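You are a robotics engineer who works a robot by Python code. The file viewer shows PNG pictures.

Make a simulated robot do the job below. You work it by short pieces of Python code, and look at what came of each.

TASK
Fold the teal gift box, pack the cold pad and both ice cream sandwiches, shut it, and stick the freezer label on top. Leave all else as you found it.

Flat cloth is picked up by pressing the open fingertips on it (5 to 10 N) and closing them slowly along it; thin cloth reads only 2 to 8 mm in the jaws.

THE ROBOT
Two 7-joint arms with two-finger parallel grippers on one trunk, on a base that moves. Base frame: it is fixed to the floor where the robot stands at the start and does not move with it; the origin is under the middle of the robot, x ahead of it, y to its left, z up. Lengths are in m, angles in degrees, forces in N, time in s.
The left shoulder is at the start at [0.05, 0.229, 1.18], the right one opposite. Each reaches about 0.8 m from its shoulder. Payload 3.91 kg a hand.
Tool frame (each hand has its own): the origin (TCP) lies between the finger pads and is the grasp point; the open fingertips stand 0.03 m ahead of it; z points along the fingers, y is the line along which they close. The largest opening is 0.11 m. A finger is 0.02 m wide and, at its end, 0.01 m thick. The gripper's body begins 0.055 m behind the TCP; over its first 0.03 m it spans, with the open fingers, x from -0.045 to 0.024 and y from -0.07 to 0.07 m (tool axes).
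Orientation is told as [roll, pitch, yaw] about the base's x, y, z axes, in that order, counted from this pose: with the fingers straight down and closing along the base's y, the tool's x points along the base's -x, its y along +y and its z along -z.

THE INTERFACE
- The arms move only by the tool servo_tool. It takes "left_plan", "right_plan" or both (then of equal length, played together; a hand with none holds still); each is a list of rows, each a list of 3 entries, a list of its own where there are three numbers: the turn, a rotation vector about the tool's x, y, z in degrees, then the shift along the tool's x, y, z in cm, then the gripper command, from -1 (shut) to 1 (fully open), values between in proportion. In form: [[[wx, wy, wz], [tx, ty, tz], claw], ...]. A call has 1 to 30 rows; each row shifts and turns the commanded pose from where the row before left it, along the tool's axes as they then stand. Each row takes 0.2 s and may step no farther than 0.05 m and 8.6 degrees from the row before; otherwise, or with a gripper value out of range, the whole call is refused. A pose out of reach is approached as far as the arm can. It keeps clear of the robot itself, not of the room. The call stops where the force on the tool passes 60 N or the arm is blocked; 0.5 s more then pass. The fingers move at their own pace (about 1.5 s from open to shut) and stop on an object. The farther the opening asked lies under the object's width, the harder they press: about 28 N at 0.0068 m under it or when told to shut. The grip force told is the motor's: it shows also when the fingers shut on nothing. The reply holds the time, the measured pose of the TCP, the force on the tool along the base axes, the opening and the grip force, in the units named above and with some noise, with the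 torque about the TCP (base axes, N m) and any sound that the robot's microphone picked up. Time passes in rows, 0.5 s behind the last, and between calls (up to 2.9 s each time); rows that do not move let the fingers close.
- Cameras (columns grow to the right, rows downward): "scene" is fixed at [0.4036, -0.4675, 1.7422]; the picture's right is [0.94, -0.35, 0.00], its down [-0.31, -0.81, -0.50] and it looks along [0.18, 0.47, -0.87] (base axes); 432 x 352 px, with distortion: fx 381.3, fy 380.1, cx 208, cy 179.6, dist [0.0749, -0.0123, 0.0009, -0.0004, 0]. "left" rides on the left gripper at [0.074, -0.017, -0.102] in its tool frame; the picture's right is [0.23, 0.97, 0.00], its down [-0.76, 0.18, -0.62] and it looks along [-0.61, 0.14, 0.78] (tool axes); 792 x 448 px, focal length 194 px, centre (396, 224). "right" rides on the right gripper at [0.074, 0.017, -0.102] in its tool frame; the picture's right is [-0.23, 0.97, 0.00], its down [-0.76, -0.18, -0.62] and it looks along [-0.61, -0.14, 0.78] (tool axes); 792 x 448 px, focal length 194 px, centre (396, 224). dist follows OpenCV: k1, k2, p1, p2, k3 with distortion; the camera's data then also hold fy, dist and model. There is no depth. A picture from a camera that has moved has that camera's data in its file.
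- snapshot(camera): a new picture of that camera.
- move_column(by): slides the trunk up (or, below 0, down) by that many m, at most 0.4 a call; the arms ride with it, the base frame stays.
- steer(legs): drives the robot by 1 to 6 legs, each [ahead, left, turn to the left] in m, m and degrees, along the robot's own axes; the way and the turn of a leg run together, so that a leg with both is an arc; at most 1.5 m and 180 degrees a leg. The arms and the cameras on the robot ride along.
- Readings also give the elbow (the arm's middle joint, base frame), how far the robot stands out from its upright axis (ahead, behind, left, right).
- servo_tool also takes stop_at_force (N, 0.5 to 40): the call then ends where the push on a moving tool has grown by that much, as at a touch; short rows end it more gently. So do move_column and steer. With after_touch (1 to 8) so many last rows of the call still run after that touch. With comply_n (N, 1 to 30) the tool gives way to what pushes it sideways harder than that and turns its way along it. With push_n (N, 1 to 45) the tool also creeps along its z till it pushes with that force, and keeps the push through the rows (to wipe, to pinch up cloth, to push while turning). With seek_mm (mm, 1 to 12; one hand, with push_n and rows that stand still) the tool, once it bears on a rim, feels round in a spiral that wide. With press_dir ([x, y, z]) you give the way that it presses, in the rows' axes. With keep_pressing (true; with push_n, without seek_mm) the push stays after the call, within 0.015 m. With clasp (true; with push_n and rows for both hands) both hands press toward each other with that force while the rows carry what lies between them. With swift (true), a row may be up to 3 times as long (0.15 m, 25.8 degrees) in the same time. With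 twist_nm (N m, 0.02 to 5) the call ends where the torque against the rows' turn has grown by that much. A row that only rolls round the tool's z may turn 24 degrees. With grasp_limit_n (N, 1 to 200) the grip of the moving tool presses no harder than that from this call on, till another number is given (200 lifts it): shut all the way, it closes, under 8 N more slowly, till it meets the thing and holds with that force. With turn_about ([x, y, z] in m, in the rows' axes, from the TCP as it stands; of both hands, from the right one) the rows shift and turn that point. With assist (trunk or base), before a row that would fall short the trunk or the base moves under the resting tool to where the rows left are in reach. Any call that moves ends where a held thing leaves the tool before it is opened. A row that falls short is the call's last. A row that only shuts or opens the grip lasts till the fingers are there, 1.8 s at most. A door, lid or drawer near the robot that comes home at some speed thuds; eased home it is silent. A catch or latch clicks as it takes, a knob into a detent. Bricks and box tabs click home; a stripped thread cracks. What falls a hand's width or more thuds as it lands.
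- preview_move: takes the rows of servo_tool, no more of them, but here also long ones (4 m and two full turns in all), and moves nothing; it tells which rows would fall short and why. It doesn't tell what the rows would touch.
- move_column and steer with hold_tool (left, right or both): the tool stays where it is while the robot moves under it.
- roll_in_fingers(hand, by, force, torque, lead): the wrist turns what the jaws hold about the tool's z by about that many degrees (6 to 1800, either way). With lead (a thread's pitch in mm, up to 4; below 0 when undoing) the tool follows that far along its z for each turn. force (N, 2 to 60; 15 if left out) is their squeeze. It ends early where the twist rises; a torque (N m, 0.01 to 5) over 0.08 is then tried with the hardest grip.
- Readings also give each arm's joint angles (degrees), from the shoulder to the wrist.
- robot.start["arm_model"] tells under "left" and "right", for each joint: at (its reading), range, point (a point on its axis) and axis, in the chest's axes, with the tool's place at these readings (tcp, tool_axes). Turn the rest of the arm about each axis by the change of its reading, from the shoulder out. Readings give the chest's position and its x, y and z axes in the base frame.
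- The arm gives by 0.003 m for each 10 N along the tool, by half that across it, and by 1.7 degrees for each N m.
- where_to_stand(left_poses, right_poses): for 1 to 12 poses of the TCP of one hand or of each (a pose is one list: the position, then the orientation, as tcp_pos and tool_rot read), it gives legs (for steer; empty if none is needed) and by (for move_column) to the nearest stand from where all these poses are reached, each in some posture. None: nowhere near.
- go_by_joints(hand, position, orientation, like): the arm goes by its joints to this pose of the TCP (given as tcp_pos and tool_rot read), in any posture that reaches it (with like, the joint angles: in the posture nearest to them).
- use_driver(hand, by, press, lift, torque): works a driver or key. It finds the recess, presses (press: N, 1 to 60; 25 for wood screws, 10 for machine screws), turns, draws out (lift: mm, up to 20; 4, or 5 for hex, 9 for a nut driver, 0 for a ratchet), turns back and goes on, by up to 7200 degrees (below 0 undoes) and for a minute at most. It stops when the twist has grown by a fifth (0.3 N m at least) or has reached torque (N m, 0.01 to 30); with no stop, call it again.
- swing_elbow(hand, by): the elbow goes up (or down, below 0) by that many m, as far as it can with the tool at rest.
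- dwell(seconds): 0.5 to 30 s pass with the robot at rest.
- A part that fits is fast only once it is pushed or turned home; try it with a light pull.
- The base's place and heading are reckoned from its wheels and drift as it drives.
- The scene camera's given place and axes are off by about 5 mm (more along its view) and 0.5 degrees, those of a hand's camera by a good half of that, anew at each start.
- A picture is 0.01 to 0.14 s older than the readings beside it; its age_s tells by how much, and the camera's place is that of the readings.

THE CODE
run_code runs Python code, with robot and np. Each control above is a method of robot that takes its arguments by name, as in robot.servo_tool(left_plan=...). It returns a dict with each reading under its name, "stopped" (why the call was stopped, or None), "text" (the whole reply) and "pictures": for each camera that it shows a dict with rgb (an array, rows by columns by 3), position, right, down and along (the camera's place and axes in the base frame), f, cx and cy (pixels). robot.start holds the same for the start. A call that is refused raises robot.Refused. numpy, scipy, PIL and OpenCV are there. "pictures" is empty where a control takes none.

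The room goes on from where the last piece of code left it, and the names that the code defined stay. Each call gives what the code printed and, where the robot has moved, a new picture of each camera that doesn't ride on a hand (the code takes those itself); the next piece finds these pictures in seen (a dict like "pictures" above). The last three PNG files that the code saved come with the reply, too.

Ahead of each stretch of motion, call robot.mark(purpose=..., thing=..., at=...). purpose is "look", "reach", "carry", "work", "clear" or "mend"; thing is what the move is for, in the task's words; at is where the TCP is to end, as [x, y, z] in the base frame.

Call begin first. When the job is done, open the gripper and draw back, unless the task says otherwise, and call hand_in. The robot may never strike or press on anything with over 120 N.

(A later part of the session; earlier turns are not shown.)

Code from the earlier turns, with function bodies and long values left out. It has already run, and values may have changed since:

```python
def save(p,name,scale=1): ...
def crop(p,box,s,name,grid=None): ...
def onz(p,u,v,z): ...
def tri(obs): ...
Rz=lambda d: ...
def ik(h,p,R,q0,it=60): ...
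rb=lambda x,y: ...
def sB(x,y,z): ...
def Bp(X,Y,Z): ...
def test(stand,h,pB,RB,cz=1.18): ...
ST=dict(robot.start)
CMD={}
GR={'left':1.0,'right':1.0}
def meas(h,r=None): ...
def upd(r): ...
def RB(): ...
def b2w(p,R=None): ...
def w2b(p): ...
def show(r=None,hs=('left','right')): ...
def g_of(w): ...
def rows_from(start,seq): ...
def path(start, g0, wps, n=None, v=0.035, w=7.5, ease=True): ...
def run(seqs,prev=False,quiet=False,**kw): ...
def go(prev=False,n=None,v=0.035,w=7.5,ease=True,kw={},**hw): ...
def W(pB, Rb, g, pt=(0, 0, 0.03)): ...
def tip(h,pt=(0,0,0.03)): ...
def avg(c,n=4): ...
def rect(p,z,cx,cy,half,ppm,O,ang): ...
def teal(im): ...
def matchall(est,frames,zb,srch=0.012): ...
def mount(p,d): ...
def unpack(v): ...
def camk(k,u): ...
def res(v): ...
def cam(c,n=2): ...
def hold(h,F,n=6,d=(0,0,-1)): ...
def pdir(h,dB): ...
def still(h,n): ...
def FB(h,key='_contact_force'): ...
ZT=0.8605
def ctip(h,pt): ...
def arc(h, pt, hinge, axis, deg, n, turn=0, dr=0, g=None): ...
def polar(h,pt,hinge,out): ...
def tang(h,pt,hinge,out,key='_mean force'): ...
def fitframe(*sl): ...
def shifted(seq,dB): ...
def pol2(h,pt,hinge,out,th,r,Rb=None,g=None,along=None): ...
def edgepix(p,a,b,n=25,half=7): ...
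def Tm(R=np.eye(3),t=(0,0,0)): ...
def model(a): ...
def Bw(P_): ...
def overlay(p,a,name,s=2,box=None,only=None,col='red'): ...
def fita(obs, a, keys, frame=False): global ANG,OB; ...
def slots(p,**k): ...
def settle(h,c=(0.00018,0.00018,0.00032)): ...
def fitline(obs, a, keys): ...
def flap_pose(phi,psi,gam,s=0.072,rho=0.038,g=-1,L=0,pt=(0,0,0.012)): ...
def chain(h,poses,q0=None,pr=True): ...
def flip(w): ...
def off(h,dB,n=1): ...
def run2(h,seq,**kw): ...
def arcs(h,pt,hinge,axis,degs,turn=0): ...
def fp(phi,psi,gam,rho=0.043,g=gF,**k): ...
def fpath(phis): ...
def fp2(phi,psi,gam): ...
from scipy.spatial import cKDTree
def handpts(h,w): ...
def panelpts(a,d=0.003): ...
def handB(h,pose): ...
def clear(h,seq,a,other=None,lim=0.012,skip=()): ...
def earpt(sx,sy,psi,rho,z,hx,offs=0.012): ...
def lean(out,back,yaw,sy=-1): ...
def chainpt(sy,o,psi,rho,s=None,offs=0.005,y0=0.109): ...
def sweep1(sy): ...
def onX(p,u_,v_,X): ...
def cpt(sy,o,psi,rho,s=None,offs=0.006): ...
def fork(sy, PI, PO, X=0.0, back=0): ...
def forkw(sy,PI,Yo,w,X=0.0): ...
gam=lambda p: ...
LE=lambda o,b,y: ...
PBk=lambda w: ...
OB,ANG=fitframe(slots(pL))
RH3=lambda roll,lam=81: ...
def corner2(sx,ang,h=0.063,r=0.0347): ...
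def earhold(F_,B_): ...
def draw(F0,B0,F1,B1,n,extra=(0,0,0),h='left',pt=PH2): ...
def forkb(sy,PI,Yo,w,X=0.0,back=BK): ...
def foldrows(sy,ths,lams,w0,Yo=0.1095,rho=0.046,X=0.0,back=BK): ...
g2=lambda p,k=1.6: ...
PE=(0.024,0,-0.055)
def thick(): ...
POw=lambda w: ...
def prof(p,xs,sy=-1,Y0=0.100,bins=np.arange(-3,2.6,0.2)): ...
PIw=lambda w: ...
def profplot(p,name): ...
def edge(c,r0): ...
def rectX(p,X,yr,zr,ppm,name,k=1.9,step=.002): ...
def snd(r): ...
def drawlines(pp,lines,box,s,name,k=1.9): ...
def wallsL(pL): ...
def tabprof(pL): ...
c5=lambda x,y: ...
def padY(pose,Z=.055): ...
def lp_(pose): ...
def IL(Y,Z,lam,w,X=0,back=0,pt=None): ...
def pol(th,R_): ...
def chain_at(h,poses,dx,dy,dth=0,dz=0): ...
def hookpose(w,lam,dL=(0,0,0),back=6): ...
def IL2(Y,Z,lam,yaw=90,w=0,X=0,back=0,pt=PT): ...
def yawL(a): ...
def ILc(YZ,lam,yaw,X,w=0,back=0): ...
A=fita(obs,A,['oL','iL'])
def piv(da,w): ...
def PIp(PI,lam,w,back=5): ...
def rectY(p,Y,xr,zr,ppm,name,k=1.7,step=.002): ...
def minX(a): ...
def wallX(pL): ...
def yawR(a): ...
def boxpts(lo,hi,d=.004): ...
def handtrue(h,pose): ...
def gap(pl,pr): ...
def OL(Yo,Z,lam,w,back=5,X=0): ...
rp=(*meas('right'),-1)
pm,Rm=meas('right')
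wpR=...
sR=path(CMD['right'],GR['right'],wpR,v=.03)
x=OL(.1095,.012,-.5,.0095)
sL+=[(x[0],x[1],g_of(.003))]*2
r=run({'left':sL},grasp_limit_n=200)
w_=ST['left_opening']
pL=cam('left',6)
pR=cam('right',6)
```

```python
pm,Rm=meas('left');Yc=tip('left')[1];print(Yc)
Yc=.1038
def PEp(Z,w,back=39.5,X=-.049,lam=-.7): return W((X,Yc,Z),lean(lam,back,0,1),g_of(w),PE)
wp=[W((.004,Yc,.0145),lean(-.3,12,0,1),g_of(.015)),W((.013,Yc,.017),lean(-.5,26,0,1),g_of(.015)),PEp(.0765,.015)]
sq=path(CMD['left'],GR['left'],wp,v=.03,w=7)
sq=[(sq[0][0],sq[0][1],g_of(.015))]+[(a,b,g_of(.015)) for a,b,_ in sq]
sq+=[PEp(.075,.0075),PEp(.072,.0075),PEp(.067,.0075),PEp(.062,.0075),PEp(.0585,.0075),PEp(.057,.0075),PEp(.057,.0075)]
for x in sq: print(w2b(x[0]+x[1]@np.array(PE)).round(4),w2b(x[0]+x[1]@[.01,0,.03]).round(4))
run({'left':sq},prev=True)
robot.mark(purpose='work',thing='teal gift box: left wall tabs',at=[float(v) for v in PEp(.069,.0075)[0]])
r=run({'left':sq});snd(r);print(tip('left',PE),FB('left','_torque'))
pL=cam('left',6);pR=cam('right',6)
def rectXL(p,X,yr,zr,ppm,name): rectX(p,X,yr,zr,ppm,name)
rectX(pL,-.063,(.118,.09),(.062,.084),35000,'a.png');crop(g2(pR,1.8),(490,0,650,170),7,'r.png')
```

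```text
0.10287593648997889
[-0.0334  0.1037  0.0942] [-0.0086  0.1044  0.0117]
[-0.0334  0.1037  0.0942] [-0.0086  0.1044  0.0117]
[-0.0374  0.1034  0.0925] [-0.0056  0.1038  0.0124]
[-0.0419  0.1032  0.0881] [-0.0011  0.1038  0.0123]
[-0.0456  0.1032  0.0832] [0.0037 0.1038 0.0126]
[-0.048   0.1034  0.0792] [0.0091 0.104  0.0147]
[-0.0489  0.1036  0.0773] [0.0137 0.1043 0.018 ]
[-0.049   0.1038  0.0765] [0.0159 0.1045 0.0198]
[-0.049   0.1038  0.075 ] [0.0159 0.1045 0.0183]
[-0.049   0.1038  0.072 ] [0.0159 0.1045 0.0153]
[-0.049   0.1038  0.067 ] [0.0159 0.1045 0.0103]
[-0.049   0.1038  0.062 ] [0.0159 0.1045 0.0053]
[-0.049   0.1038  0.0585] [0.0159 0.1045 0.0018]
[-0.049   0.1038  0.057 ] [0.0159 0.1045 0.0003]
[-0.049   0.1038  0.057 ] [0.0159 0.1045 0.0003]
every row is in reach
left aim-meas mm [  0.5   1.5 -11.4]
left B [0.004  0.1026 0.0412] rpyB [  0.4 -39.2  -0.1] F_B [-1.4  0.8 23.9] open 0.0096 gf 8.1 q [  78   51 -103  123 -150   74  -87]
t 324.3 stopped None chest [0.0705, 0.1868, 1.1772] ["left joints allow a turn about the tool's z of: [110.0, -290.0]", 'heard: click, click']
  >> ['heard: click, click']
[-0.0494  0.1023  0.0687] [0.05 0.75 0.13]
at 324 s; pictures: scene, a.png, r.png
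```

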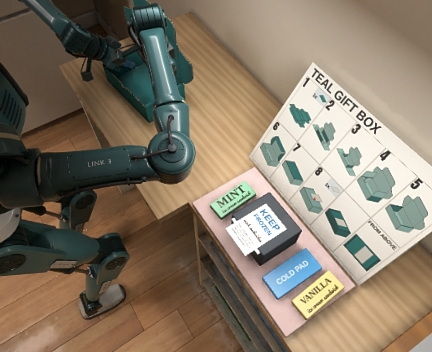

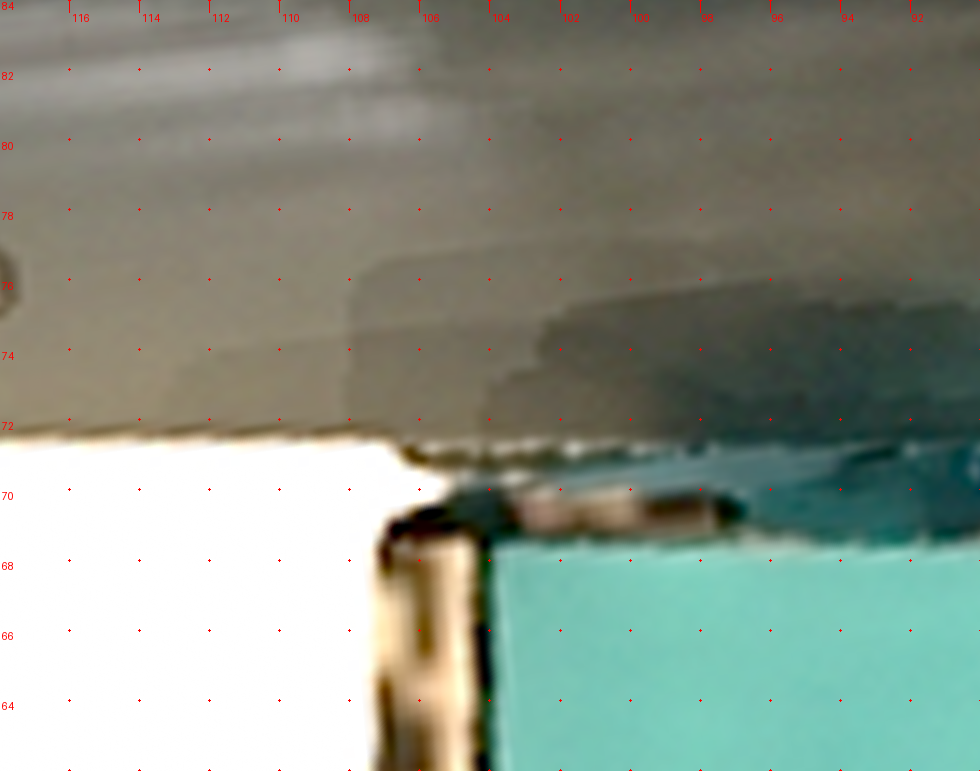

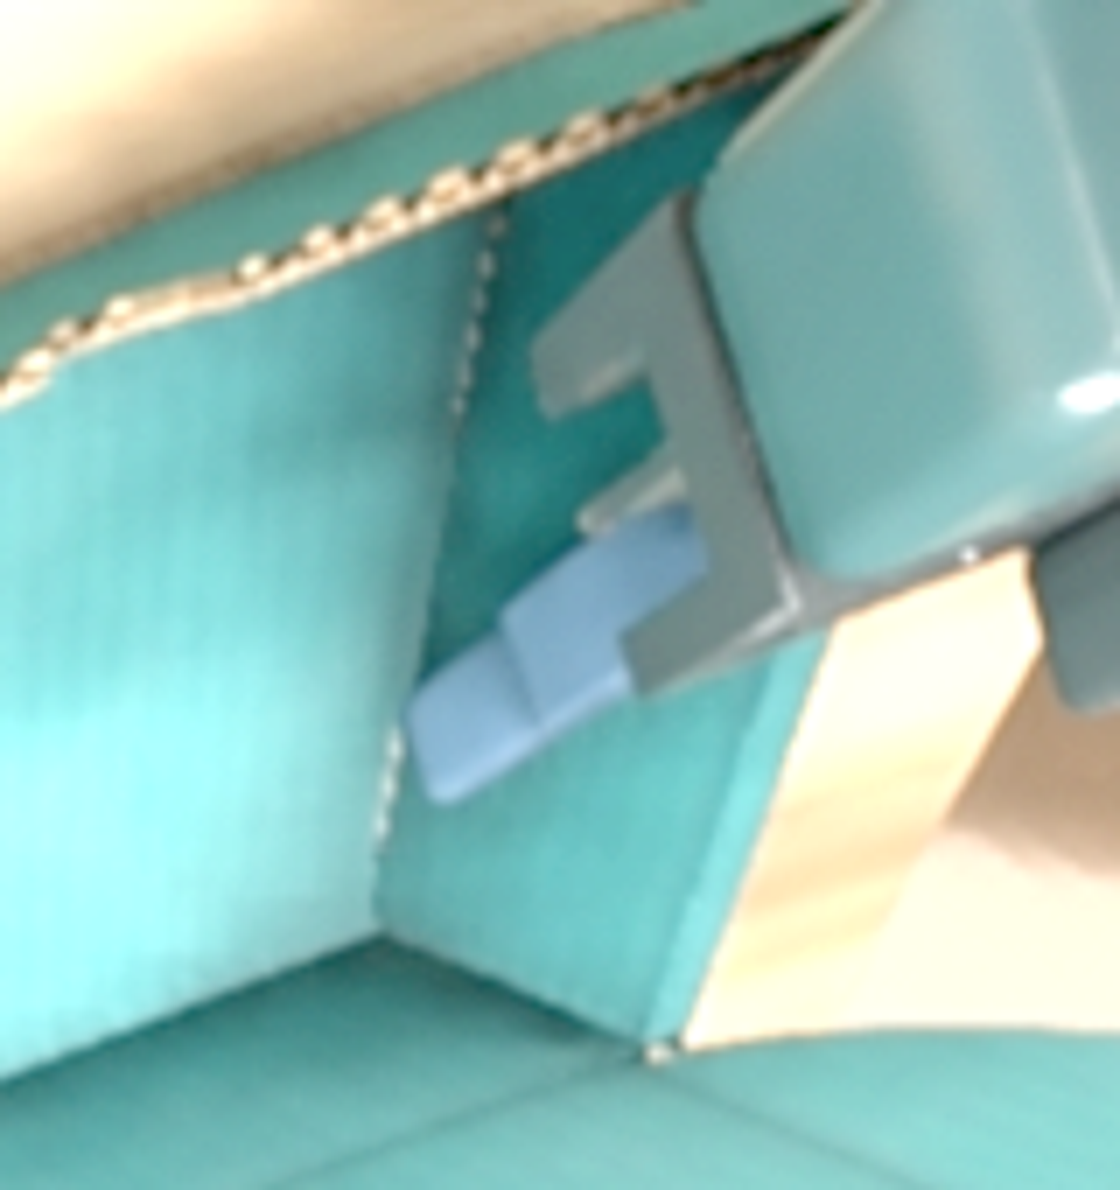

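```python
A.update(sL=90,iL=90,sR=85,iR=95)
pR=cam('right',4)
o=w2b(onz(pR,0,0,ZT)) 
overlay(g2(pR,1.5),A,'o.png',s=5,box=(370,60,480,220),only=['oR','sR','F','B'])
IC1=lambda w:(.01,w/2,.03)
def RP(Yf,Z,w,lam=-7,back=39.5,X=.016): return W((X,Yf,Z),lean(lam,back,0,-1),g_of(w),IC1(w))
wp=[RP(-.098,.1,.042,-2,22,-.005),RP(-.096,.06,.034,-6,36,.012),RP(-.096,.024,.03)]
sq=path(CMD['right'],GR['right'],wp,v=.03)
for x in sq: print(w2b(x[0]+x[1]@np.array(PE)).round(4),w2b(x[0]+x[1]@[.01,0,.03]).round(4),round((x[2]+1)*.055,3),gap((*meas('left'),GR['left']),x))
run({'right':sq},prev=True);
```

```text
[-0.0505 -0.1389  0.2222] [-0.0251 -0.1296  0.1404] 0.058 0.1354
[-0.0504 -0.1312  0.2096] [-0.0191 -0.1257  0.1295] 0.053 0.1312
[-0.0501 -0.1223  0.1906] [-0.0111 -0.1215  0.1137] 0.047 0.1247
[-0.0498 -0.1151  0.1692] [-0.0031 -0.1181  0.097 ] 0.041 0.1111
[-0.0492 -0.1098  0.1448] [ 0.0059 -0.1147  0.0788] 0.037 0.1026
[-0.0491 -0.1061  0.1169] [ 0.0127 -0.1125  0.0573] 0.033 0.0953
[-0.0487 -0.1045  0.0939] [ 0.0152 -0.1112  0.0365] 0.031 0.0905
[-0.0489 -0.104   0.0821] [ 0.016  -0.1109  0.0258] 0.03 0.0883
every row is in reach
at 324 s; pictures: scene, o.png
```

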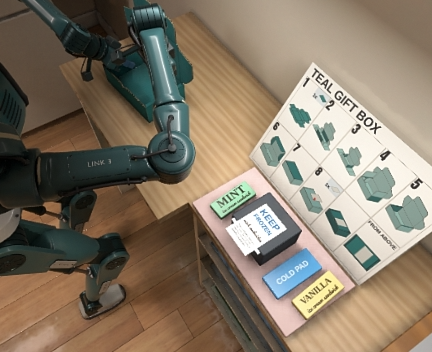

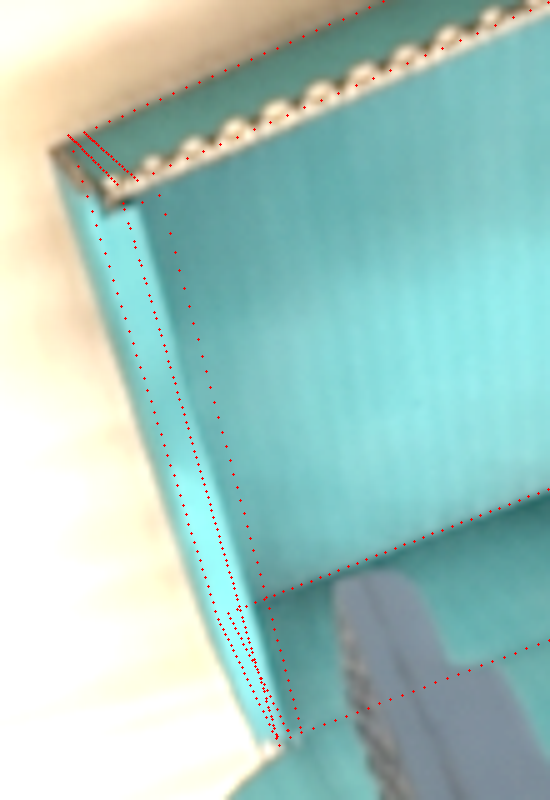

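```python
wp=[RP(-.098,.1,.042,-2,22,-.005),RP(-.098,.06,.034,-6,36,.012),RP(-.0995,.022,.03)]
robot.mark(purpose='mend',thing='teal gift box: right wall tabs',at=[float(v) for v in wp[-1][0]])
r=go(right=wp,v=.03);snd(r);thick()
pR=cam('right',6);rectX(pR,-.063,(-.092,-.124),(.06,.084),32000,'a.png');print(w2b(pR['position']))
rectX(pR,-.067,(-.092,-.124),(-.006,.08),11000,'b.png')
```

```text
right aim-meas mm [2.4 0.3 0.9]
right B [ 0.0023 -0.1111  0.0522] rpyB [ -8.9 -39.2   5.7] F_B [ 0.3  0.1 -0.4] open 0.0311 gf 0.0 q [  77   18  -98  105 -146   84  -95]
t 326.3 stopped None chest [0.0705, 0.1869, 1.1771] ["right joints allow a turn about the tool's z of: [290.0, -110.0]"]
I [ 0.0136 -0.0991  0.021 ] O [-0.0309 -0.1236  0.0784] thick 24.4 PE [-0.0513 -0.1079  0.0791] [ 0.35  0.09 -0.4 ] [ 0.03 -0.02 -0.02]
[-0.1152 -0.092   0.0807]
at 326 s; pictures: scene, a.png, b.png
```

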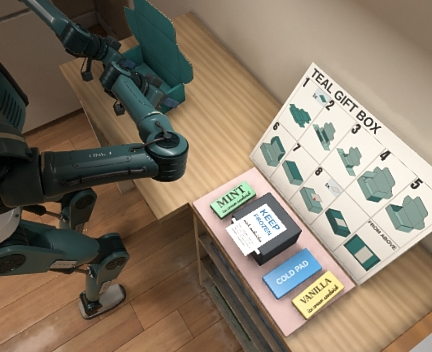

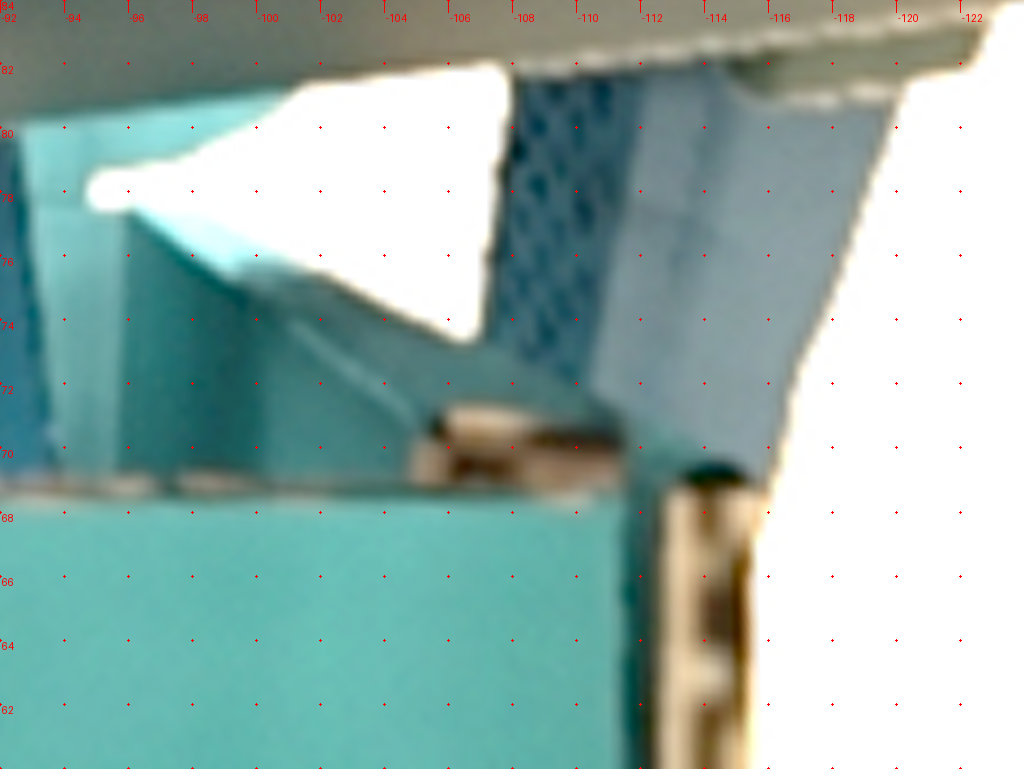

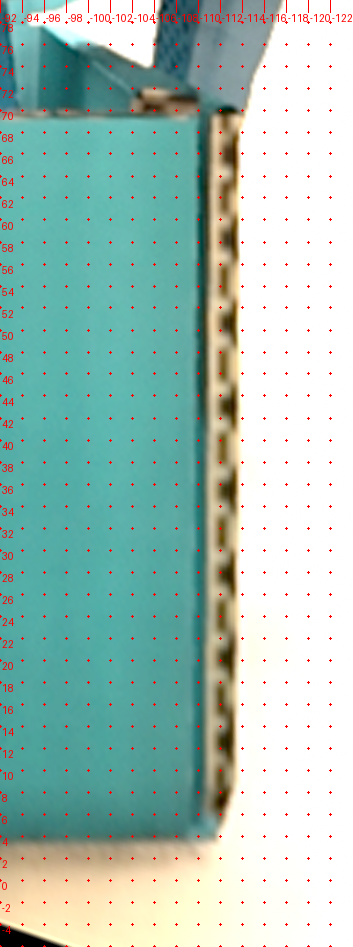

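```python
CMD['right']=meas('right');p,R=CMD['right']
sq=[(p+RB()@[.001*min(1,-dy/.004),dy,dz],R,GR['right']) for dy,dz in((-.003,-.003),(-.006,-.006),(-.007,-.010),(-.007,-.015),(-.007,-.019),(-.007,-.0215),(-.007,-.0215))]
r=run({'right':sq});snd(r);thick();print(FB('left'))
pR=cam('right',6);rectX(pR,-.063,(-.092,-.124),(.06,.084),32000,'a.png')
```

```text
right aim-meas mm [  1.1  -3.  -10.4]
right B [ 0.0021 -0.115   0.0411] rpyB [ -8.  -38.2   5.3] F_B [-0.8  0.7 19.7] open 0.0311 gf 0.1 q [  76   19  -98  104 -146   82  -96]
t 327.9 stopped None chest [0.0693, 0.1862, 1.1771] ["right joints allow a turn about the tool's z of: [280.0, -110.0]"]
I [ 0.0129 -0.1028  0.0099] O [-0.0305 -0.1279  0.0677] thick 25.2 PE [-0.0509 -0.1123  0.0691] [-0.81  0.71 19.7 ] [ 0.2   1.05 -0.02]
[-0.67 -0.4  22.3 ]
at 328 s; pictures: scene, a.png
```

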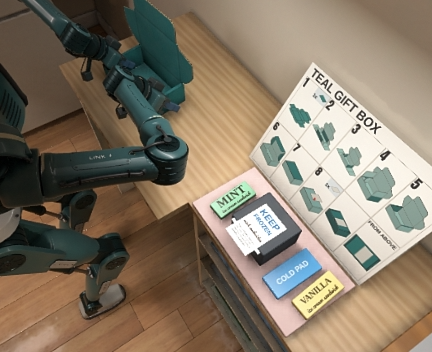

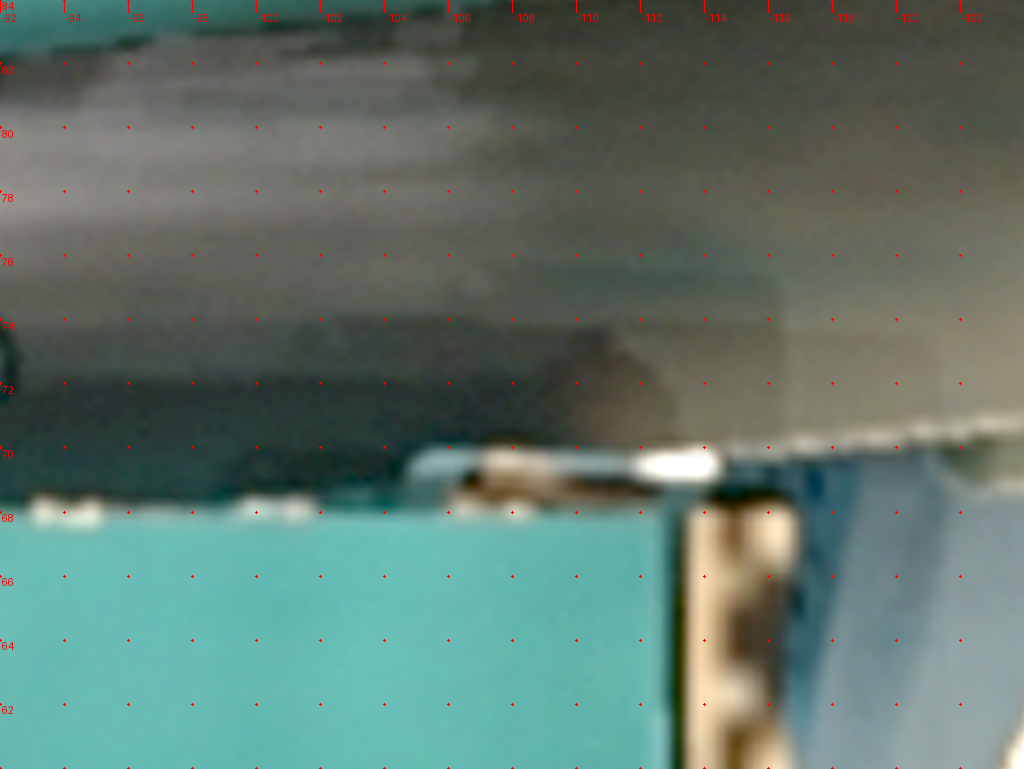

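```python
p,R=CMD['right']
sq=[(p+np.array([0,0,dz]),R,g_of(w)) for dz,w in((0,.027),(0,.0225),(0,.0225),(-.002,.0225),(-.004,.0225),(-.005,.0225))]
r=run({'right':sq});snd(r);thick();print(FB('left'))
pR=cam('right',6);rectX(pR,-.063,(-.092,-.124),(.06,.084),32000,'a.png')
```

```text
right aim-meas mm [  0.1  -5.8 -14.8]
right B [ 0.0031 -0.1122  0.0405] rpyB [ -6.9 -38.    5.3] F_B [ 0.8  3.3 26.4] open 0.0234 gf 3.6 q [  76   19  -98  104 -145   81  -96]
t 329.5 stopped None chest [0.0691, 0.1864, 1.1772] ["right joints allow a turn about the tool's z of: [280.0, -110.0]"]
I [ 0.0137 -0.1032  0.0098] O [-0.0293 -0.1221  0.0667] thick 18.9 PE [-0.0498 -0.1105  0.0688] [ 0.85  3.31 26.4 ] [0.56 1.35 0.25]
[ 0.66 -2.04 20.8 ]
at 330 s; pictures: scene, a.png
```

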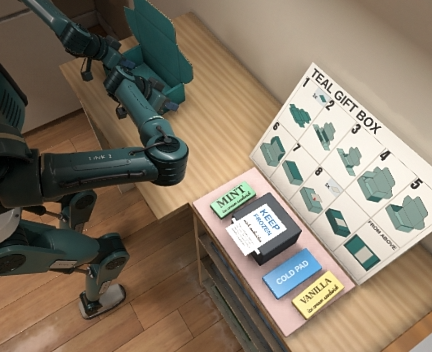

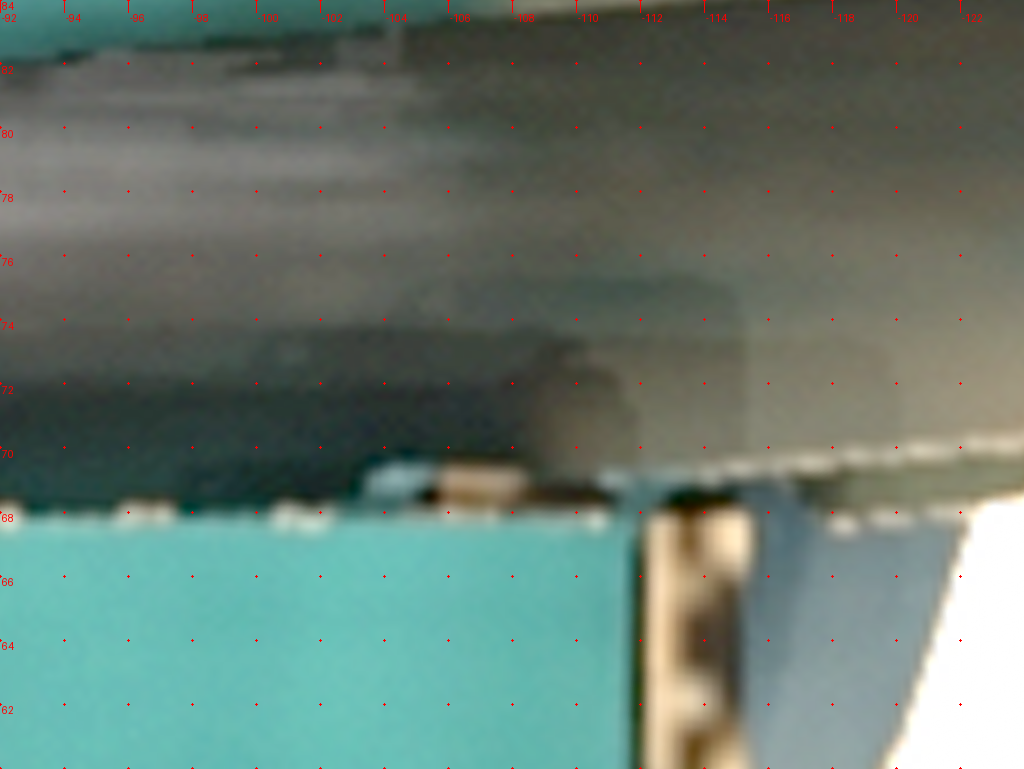

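```python
p,R=CMD['right']
sq=[(p+RB()@[0,dy,dz],R,g_of(w)) for dy,dz,w in((0,.005,.0225),(0,.010,.0225),(-.001,.0125,.019),(-.002,.0125,.019),(-.002,.008,.019),(-.002,.003,.019),(-.002,-.001,.019),(-.002,-.003,.019))]
r=run({'right':sq});snd(r);thick();print(FB('left'))
pR=cam('right',6);rectX(pR,-.063,(-.092,-.124),(.06,.084),32000,'a.png')
pL=cam('left',6);rectX(pL,-.063,(.122,.09),(.06,.084),32000,'b.png')
```

```text
right aim-meas mm [  1.7  -8.3 -18.3]
right B [ 0.0016 -0.1118  0.041 ] rpyB [ -7.  -38.3   5.5] F_B [-4.   8.3 31.5] open 0.0199 gf 3.9 q [  75   19  -98  104 -146   81  -97]
t 331.4 stopped None chest [0.0689, 0.1862, 1.178] ["right joints allow a turn about the tool's z of: [280.0, -110.0]"]
I [ 0.0123 -0.1045  0.0105] O [-0.031  -0.1199  0.0669] thick 15.4 PE [-0.0515 -0.1102  0.069 ] [-3.97  8.29 31.5 ] [0.45 1.33 0.15]
[ 2.56 -1.75 19.1 ]
at 331 s; pictures: scene, a.png, b.png
```

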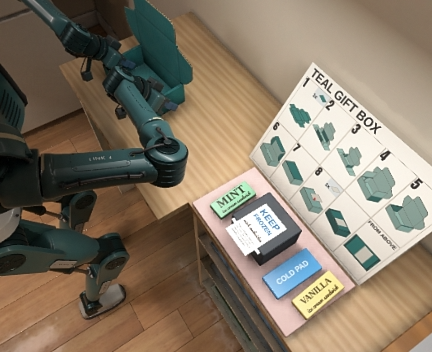

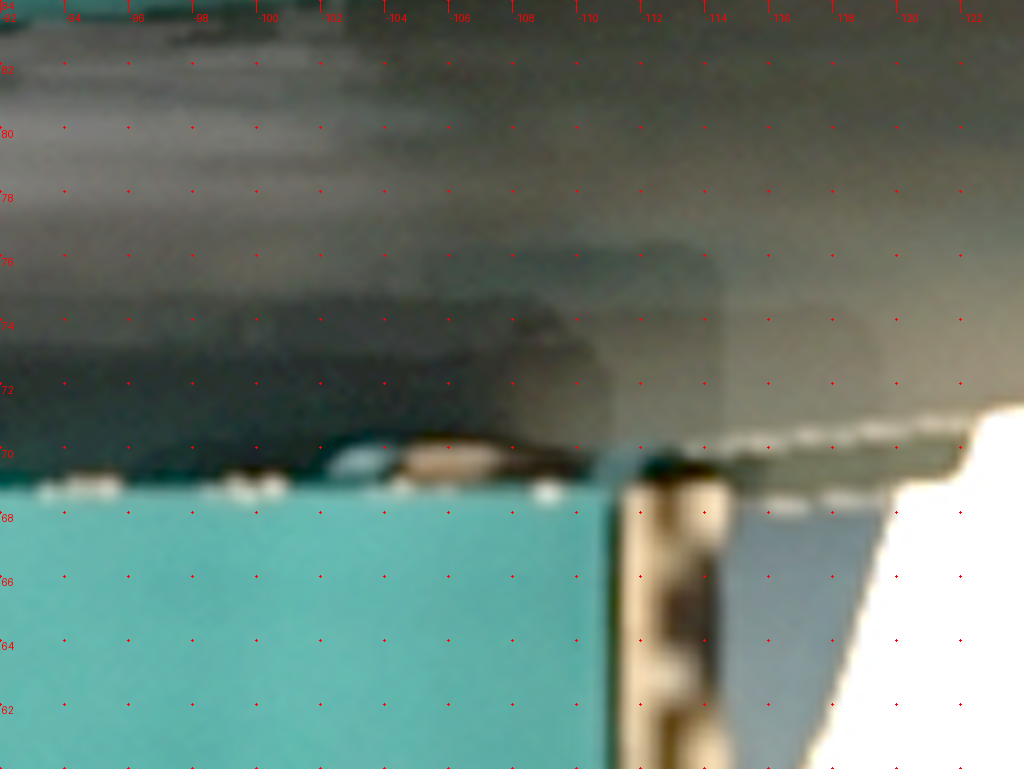

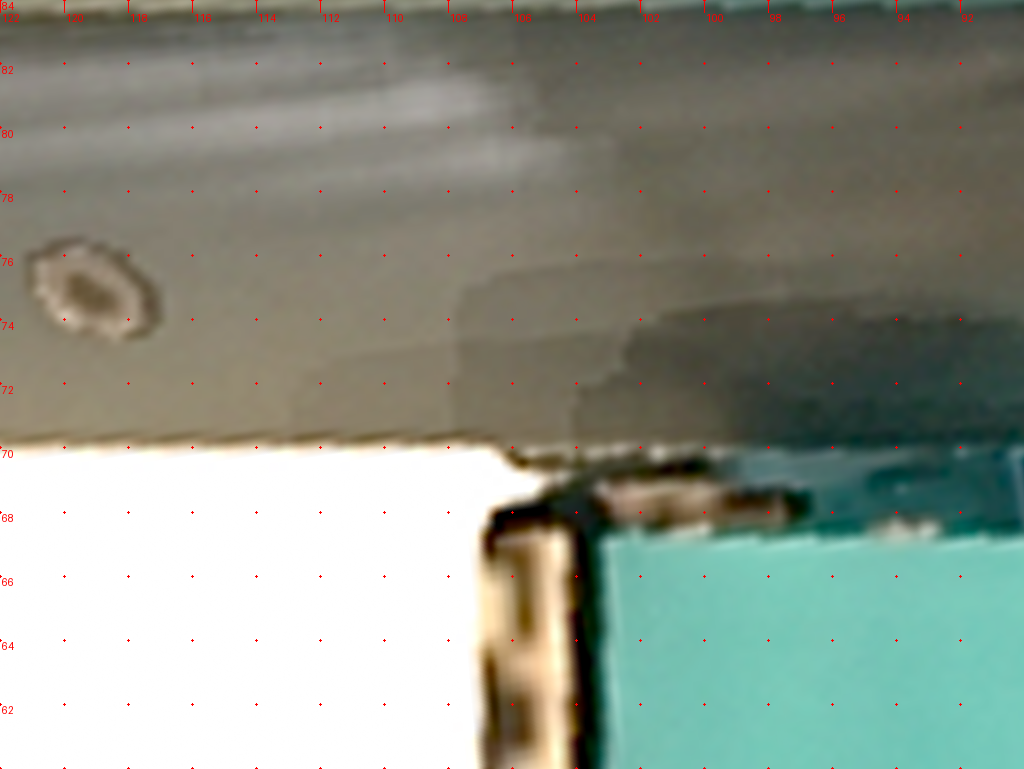

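```python
def edgeZ(pose,Y=-.1035):
    p,R,g=pose;a=w2b(p+R@np.array(PE));d=RB().T@R[:,1];return a[2]+d[2]*(Y-a[1])/d[1]
print(edgeZ((*meas('right'),0)),ctip('right',IC1(.019)))
def RPz(Ze,w,lam,Yf=-.1045,dy=-.005):
    x=RP(Yf,.01,w,lam,X=.014);x=RP(Yf,.01+Ze-edgeZ(x),w,lam,X=.014);return (x[0]+RB()@[0,dy,0],x[1],x[2])
sq=[RPz(.058,.019,-7,dy=-.007),RPz(.066,.019,-7.5,dy=-.006),RPz(.071,.024,-10),RPz(.072,.029,-13),RPz(.071,.033,-16),RPz(.066,.033,-16),RPz(.060,.033,-16,dy=-.006),RPz(.054,.033,-16,dy=-.007),RPz(.050,.033,-16,dy=-.007),RPz(.049,.033,-16,dy=-.007)]
x=RPz(.068,.033,-16,dy=0);print(w2b(x[0]+x[1]@[.01,.0265,.03]),w2b(x[0]+x[1]@[.024,.0525,-.058]),w2b(x[0]+x[1]@[.01,-.0165,-.04]),w2b(x[0]+x[1]@[.074,.017,-.102]))
run({'right':sq},prev=True)
r=run({'right':sq});snd(r);thick();print(FB('left'),edgeZ((*meas('right'),0)))
pR=cam('right',6);rectX(pR,-.063,(-.092,-.124),(.06,.084),32000,'a.png')
```

```text
0.06832618022313175 [ 0.0147 -0.1142 -0.0077]
[ 0.014  -0.0949  0.0066] [-0.0528 -0.0536  0.0561] [-0.0305 -0.1213  0.0703] [-0.1193 -0.0872  0.068 ]
every row is in reach
right aim-meas mm [ -0.4  -6.8 -17.7]
right B [ 0.0031 -0.1124  0.0409] rpyB [-19.2 -37.   12.5] F_B [-2.   5.6 32. ] open 0.0335 gf 1.7 q [  77   14 -101  101 -146   88  -99]
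t 333.6 stopped None chest [0.069, 0.1861, 1.178] ["right joints allow a turn about the tool's z of: [280.0, -110.0]"]
I [ 0.0139 -0.1039  0.0079] O [-0.0296 -0.1224  0.0694] thick 18.5 PE [-0.0501 -0.1057  0.0679] [-1.96  5.57 32.  ] [ 0.35  1.35 -0.07]
[ 2.44 -1.81 20.3 ] 0.06734865994592244
at 334 s; pictures: scene, a.png
```

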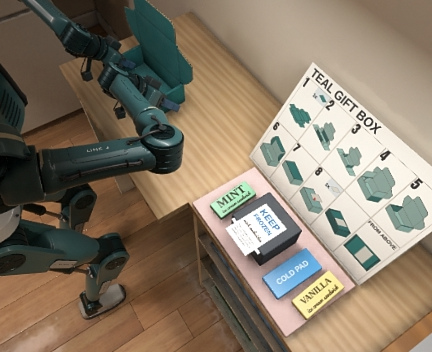

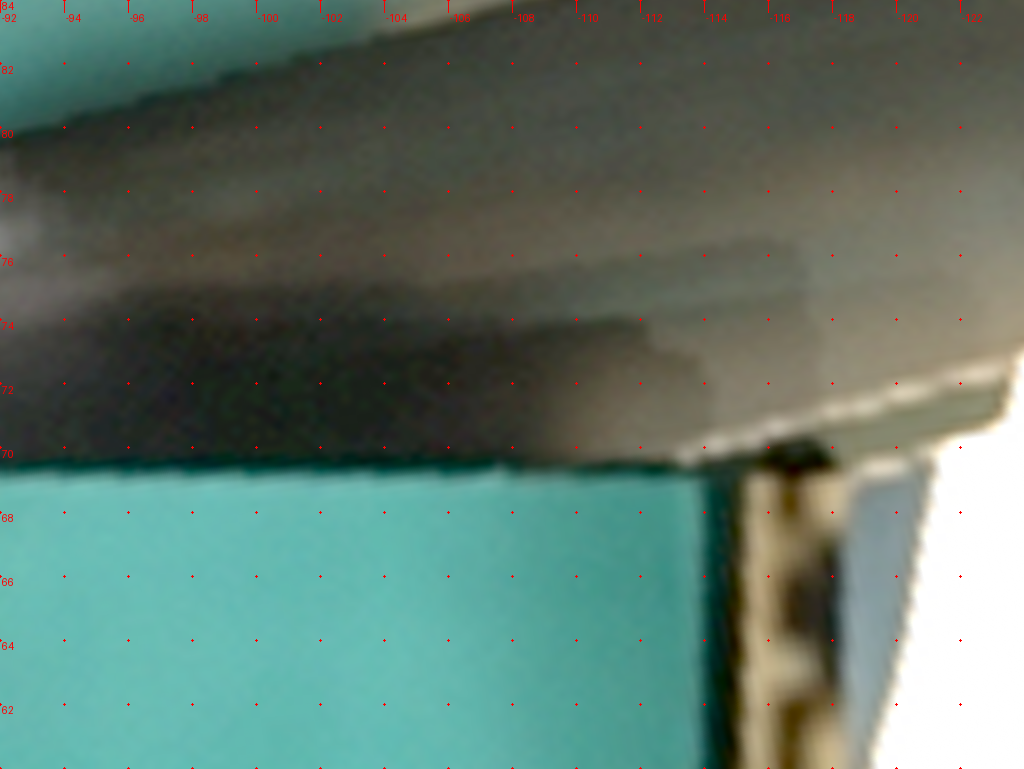

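```python
OB1,ANG1=OB.copy(),ANG
def Mlid(L,B=90):
    return model(dict(B=B,L=L))
def flappose(sy,f,L,w,dn=48,xp=.088,yp=.04,ov=.017):
    # TCP pose that pinches the lid's side flap; dn = finger slope below the flap's width direction
    M=model(dict(B=90,L=L,**{'fL' if sy>0 else 'fR':f}))['_fL' if sy>0 else '_fR']
    ex,ey=M[:3,0],sy*M[:3,1];z=-np.cos(np.radians(dn))*ey-np.sin(np.radians(dn))*ex
    x=np.sin(np.radians(dn))*(-ey)+np.cos(np.radians(dn))*ex;y=np.cross(z,x)
    pt=M[:3,3]+xp*ex+yp*ey+ov*z;R=RB()@np.c_[x,y,z]
    return (Bw(pt)[0]-R@[0,0,.03],R,g_of(w))
def tryst(bx,by,ob,ang,dz=0):
    global OB,ANG
    OB,ANG=np.array(ob),ang
    d=Rz(-12.2)@[bx-.0675,by-.1872,0]
    for h,sy,q in(('left',1,[60,70,-75,73,-53,73,-93]),('right',-1,[60,70,-75,73,-53,73,-93])):
        ps=[flappose(sy,f,L,0) for f,L in((0,0),(30,0),(60,0),(90,0),(90,20),(90,42))]
        C=np.array(ST['chest axes']).T;c=np.array(ST['chest position'])+Rz(12.2)@[d[0],d[1],dz];q=np.array(q,float)
        for p,R,g in ps:
            q,e,Ps=ik(h,C.T@(p-c),C.T@R,q,it=50);print('  ',h,q.round().astype(int),'err %.3f'%e,'elbow',w2b(C@Ps[3]+c).round(2),'wrist',w2b(C@Ps[5]+c).round(2))
    OB,ANG=OB1.copy(),ANG1
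O0=np.array([.5125,.2881])
for b,o in(((.095,.06),(.03,-.03)),((.10,.04),(.05,-.1)),((.08,.04),(.07,-.1))):
    print(b,o);tryst(*b,O0+Rz(12.3)[:2,:2]@o,12.3)
```

```text
(0.095, 0.06) (0.03, -0.03)
   left [ 81  50 -77  70 -57  81 -73] err 0.000 elbow [-0.22  0.35  0.29] wrist [0.07 0.27 0.31]
   left [ 78  64 -76  97 -73  57 -33] err 0.000 elbow [-0.28  0.39  0.29] wrist [-0.02  0.25  0.31]
   left [  78   66  -78  117 -110   54   24] err 0.000 elbow [-0.3   0.4   0.29] wrist [-0.09  0.18  0.31]
   left [  86   55  -87  123 -132   76   73] err 0.000 elbow [-0.24  0.37  0.3 ] wrist [-0.11  0.1   0.31]
   left [  76   60  -95  135 -163   75   90] err 0.041 elbow [-0.27  0.38  0.27] wrist [-0.18  0.1   0.23]
   left [ 110   17 -146  135 -163  102  157] err 0.105 elbow [-0.15  0.2   0.41] wrist [-0.23  0.03  0.18]
   right [ 81  30 -77  76 -69  67 -50] err 0.000 elbow [-0.16 -0.47  0.28] wrist [ 0.07 -0.27  0.31]
   right [ 84  37 -84 100 -97  51   3] err 0.000 elbow [-0.18 -0.51  0.29] wrist [-0.02 -0.25  0.31]
   right [  89   31  -91  111 -126   64   59] err 0.000 elbow [-0.16 -0.48  0.31] wrist [-0.09 -0.18  0.31]
   right [ 102   14 -105  105 -124   79   99] err 0.000 elbow [-0.13 -0.39  0.38] wrist [-0.11 -0.1   0.31]
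   right [ 103    7 -118  116 -147   88  123] err 0.000 elbow [-0.13 -0.35  0.38] wrist [-0.18 -0.1   0.23]
   right [  99   -8 -137  113 -163  107  144] err 0.000 elbow [-0.13 -0.27  0.35] wrist [-0.22 -0.1   0.13]
(0.1, 0.04) (0.05, -0.1)
   left [ 82  43 -77  67 -59  78 -70] err 0.000 elbow [-0.22  0.37  0.29] wrist [0.07 0.27 0.31]
   left [ 80  56 -78  95 -78  55 -26] err 0.000 elbow [-0.27  0.42  0.29] wrist [-0.02  0.25  0.31]
   left [  81   57  -81  113 -115   56   32] err 0.000 elbow [-0.27  0.42  0.29] wrist [-0.09  0.18  0.31]
   left [  91   44  -93  117 -131   76   79] err 0.000 elbow [-0.22  0.38  0.32] wrist [-0.11  0.1   0.31]
   left [  90   46 -109  129 -163   79  100] err 0.017 elbow [-0.23  0.38  0.31] wrist [-0.18  0.1   0.23]
   left [ 110    6 -146  129 -163  100  160] err 0.078 elbow [-0.16  0.2   0.41] wrist [-0.23  0.04  0.16]
   right [ 81  33 -77  71 -65  71 -58] err 0.000 elbow [-0.18 -0.44  0.28] wrist [ 0.07 -0.27  0.31]
   right [ 82  43 -82  97 -90  52  -8] err 0.000 elbow [-0.21 -0.48  0.29] wrist [-0.02 -0.25  0.31]
   right [  86   39  -88  110 -123   61   49] err 0.000 elbow [-0.2  -0.46  0.3 ] wrist [-0.09 -0.18  0.31]
   right [  99   23 -102  108 -127   77   92] err 0.000 elbow [-0.16 -0.39  0.36] wrist [-0.11 -0.1   0.31]
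   right [ 100   19 -117  119 -154   86  117] err 0.000 elbow [-0.16 -0.37  0.36] wrist [-0.18 -0.1   0.23]
   right [ 105   -5 -145  117 -163  102  151] err 0.003 elbow [-0.15 -0.24  0.38] wrist [-0.22 -0.1   0.13]
(0.08, 0.04) (0.07, -0.1)
   left [ 84  34 -78  50 -59  82 -76] err 0.000 elbow [-0.23  0.33  0.29] wrist [0.07 0.27 0.31]
   left [ 81  50 -79  85 -76  57 -31] err 0.000 elbow [-0.28  0.4   0.29] wrist [-0.02  0.25  0.31]
   left [  84   51  -84  104 -111   54   27] err 0.000 elbow [-0.29  0.41  0.3 ] wrist [-0.09  0.18  0.31]
   left [  92   40  -94  107 -130   72   75] err 0.000 elbow [-0.25  0.36  0.33] wrist [-0.11  0.1   0.31]
   left [  87   44 -104  121 -163   74   96] err 0.007 elbow [-0.26  0.38  0.3 ] wrist [-0.18  0.1   0.23]
   left [ 110    8 -146  121 -163   93  157] err 0.078 elbow [-0.2   0.21  0.41] wrist [-0.23  0.04  0.16]
   right [ 83  26 -77  55 -63  75 -66] err 0.000 elbow [-0.21 -0.4   0.29] wrist [ 0.07 -0.27  0.31]
   right [ 83  38 -82  86 -85  53 -16] err 0.000 elbow [-0.24 -0.46  0.29] wrist [-0.02 -0.25  0.31]
   right [  87   36  -89  101 -119   57   43] err 0.000 elbow [-0.23 -0.45  0.31] wrist [-0.09 -0.18  0.31]
   right [  98   22 -101   99 -127   74   86] err 0.000 elbow [-0.2  -0.38  0.35] wrist [-0.11 -0.1   0.31]
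   right [  98   21 -115  112 -155   80  111] err 0.000 elbow [-0.2  -0.37  0.35] wrist [-0.18 -0.1   0.23]
   right [ 106   -5 -146  111 -163   94  151] err 0.008 elbow [-0.19 -0.24  0.39] wrist [-0.23 -0.09  0.13]
at 334 s; pictures: none, as the robot has not moved
```

```python
import inspect
ps=cam('scene',4); pl=cam('left'); pr=cam('right')
save(ps,'s.png',3); save(pl,'l.png',2); save(pr,'r.png',2)
show()
```

```text
left B [0.0041 0.102  0.0409] rpyB [ -0.2 -39.1  -0.3] F_B [ 2.4 -1.8 20.3] open 0.0095 gf 7.1 q [  78   51 -103  123 -149   73  -87]
right B [ 0.0031 -0.1124  0.0409] rpyB [-19.2 -37.   12.5] F_B [-2.   5.6 32. ] open 0.0335 gf 1.7 q [  77   14 -101  101 -146   88  -99]
t 333.6 stopped None chest [0.069, 0.1861, 1.178] ["right joints allow a turn about the tool's z of: [280.0, -110.0]"]
at 334 s; pictures: s.png, l.png, r.png
```

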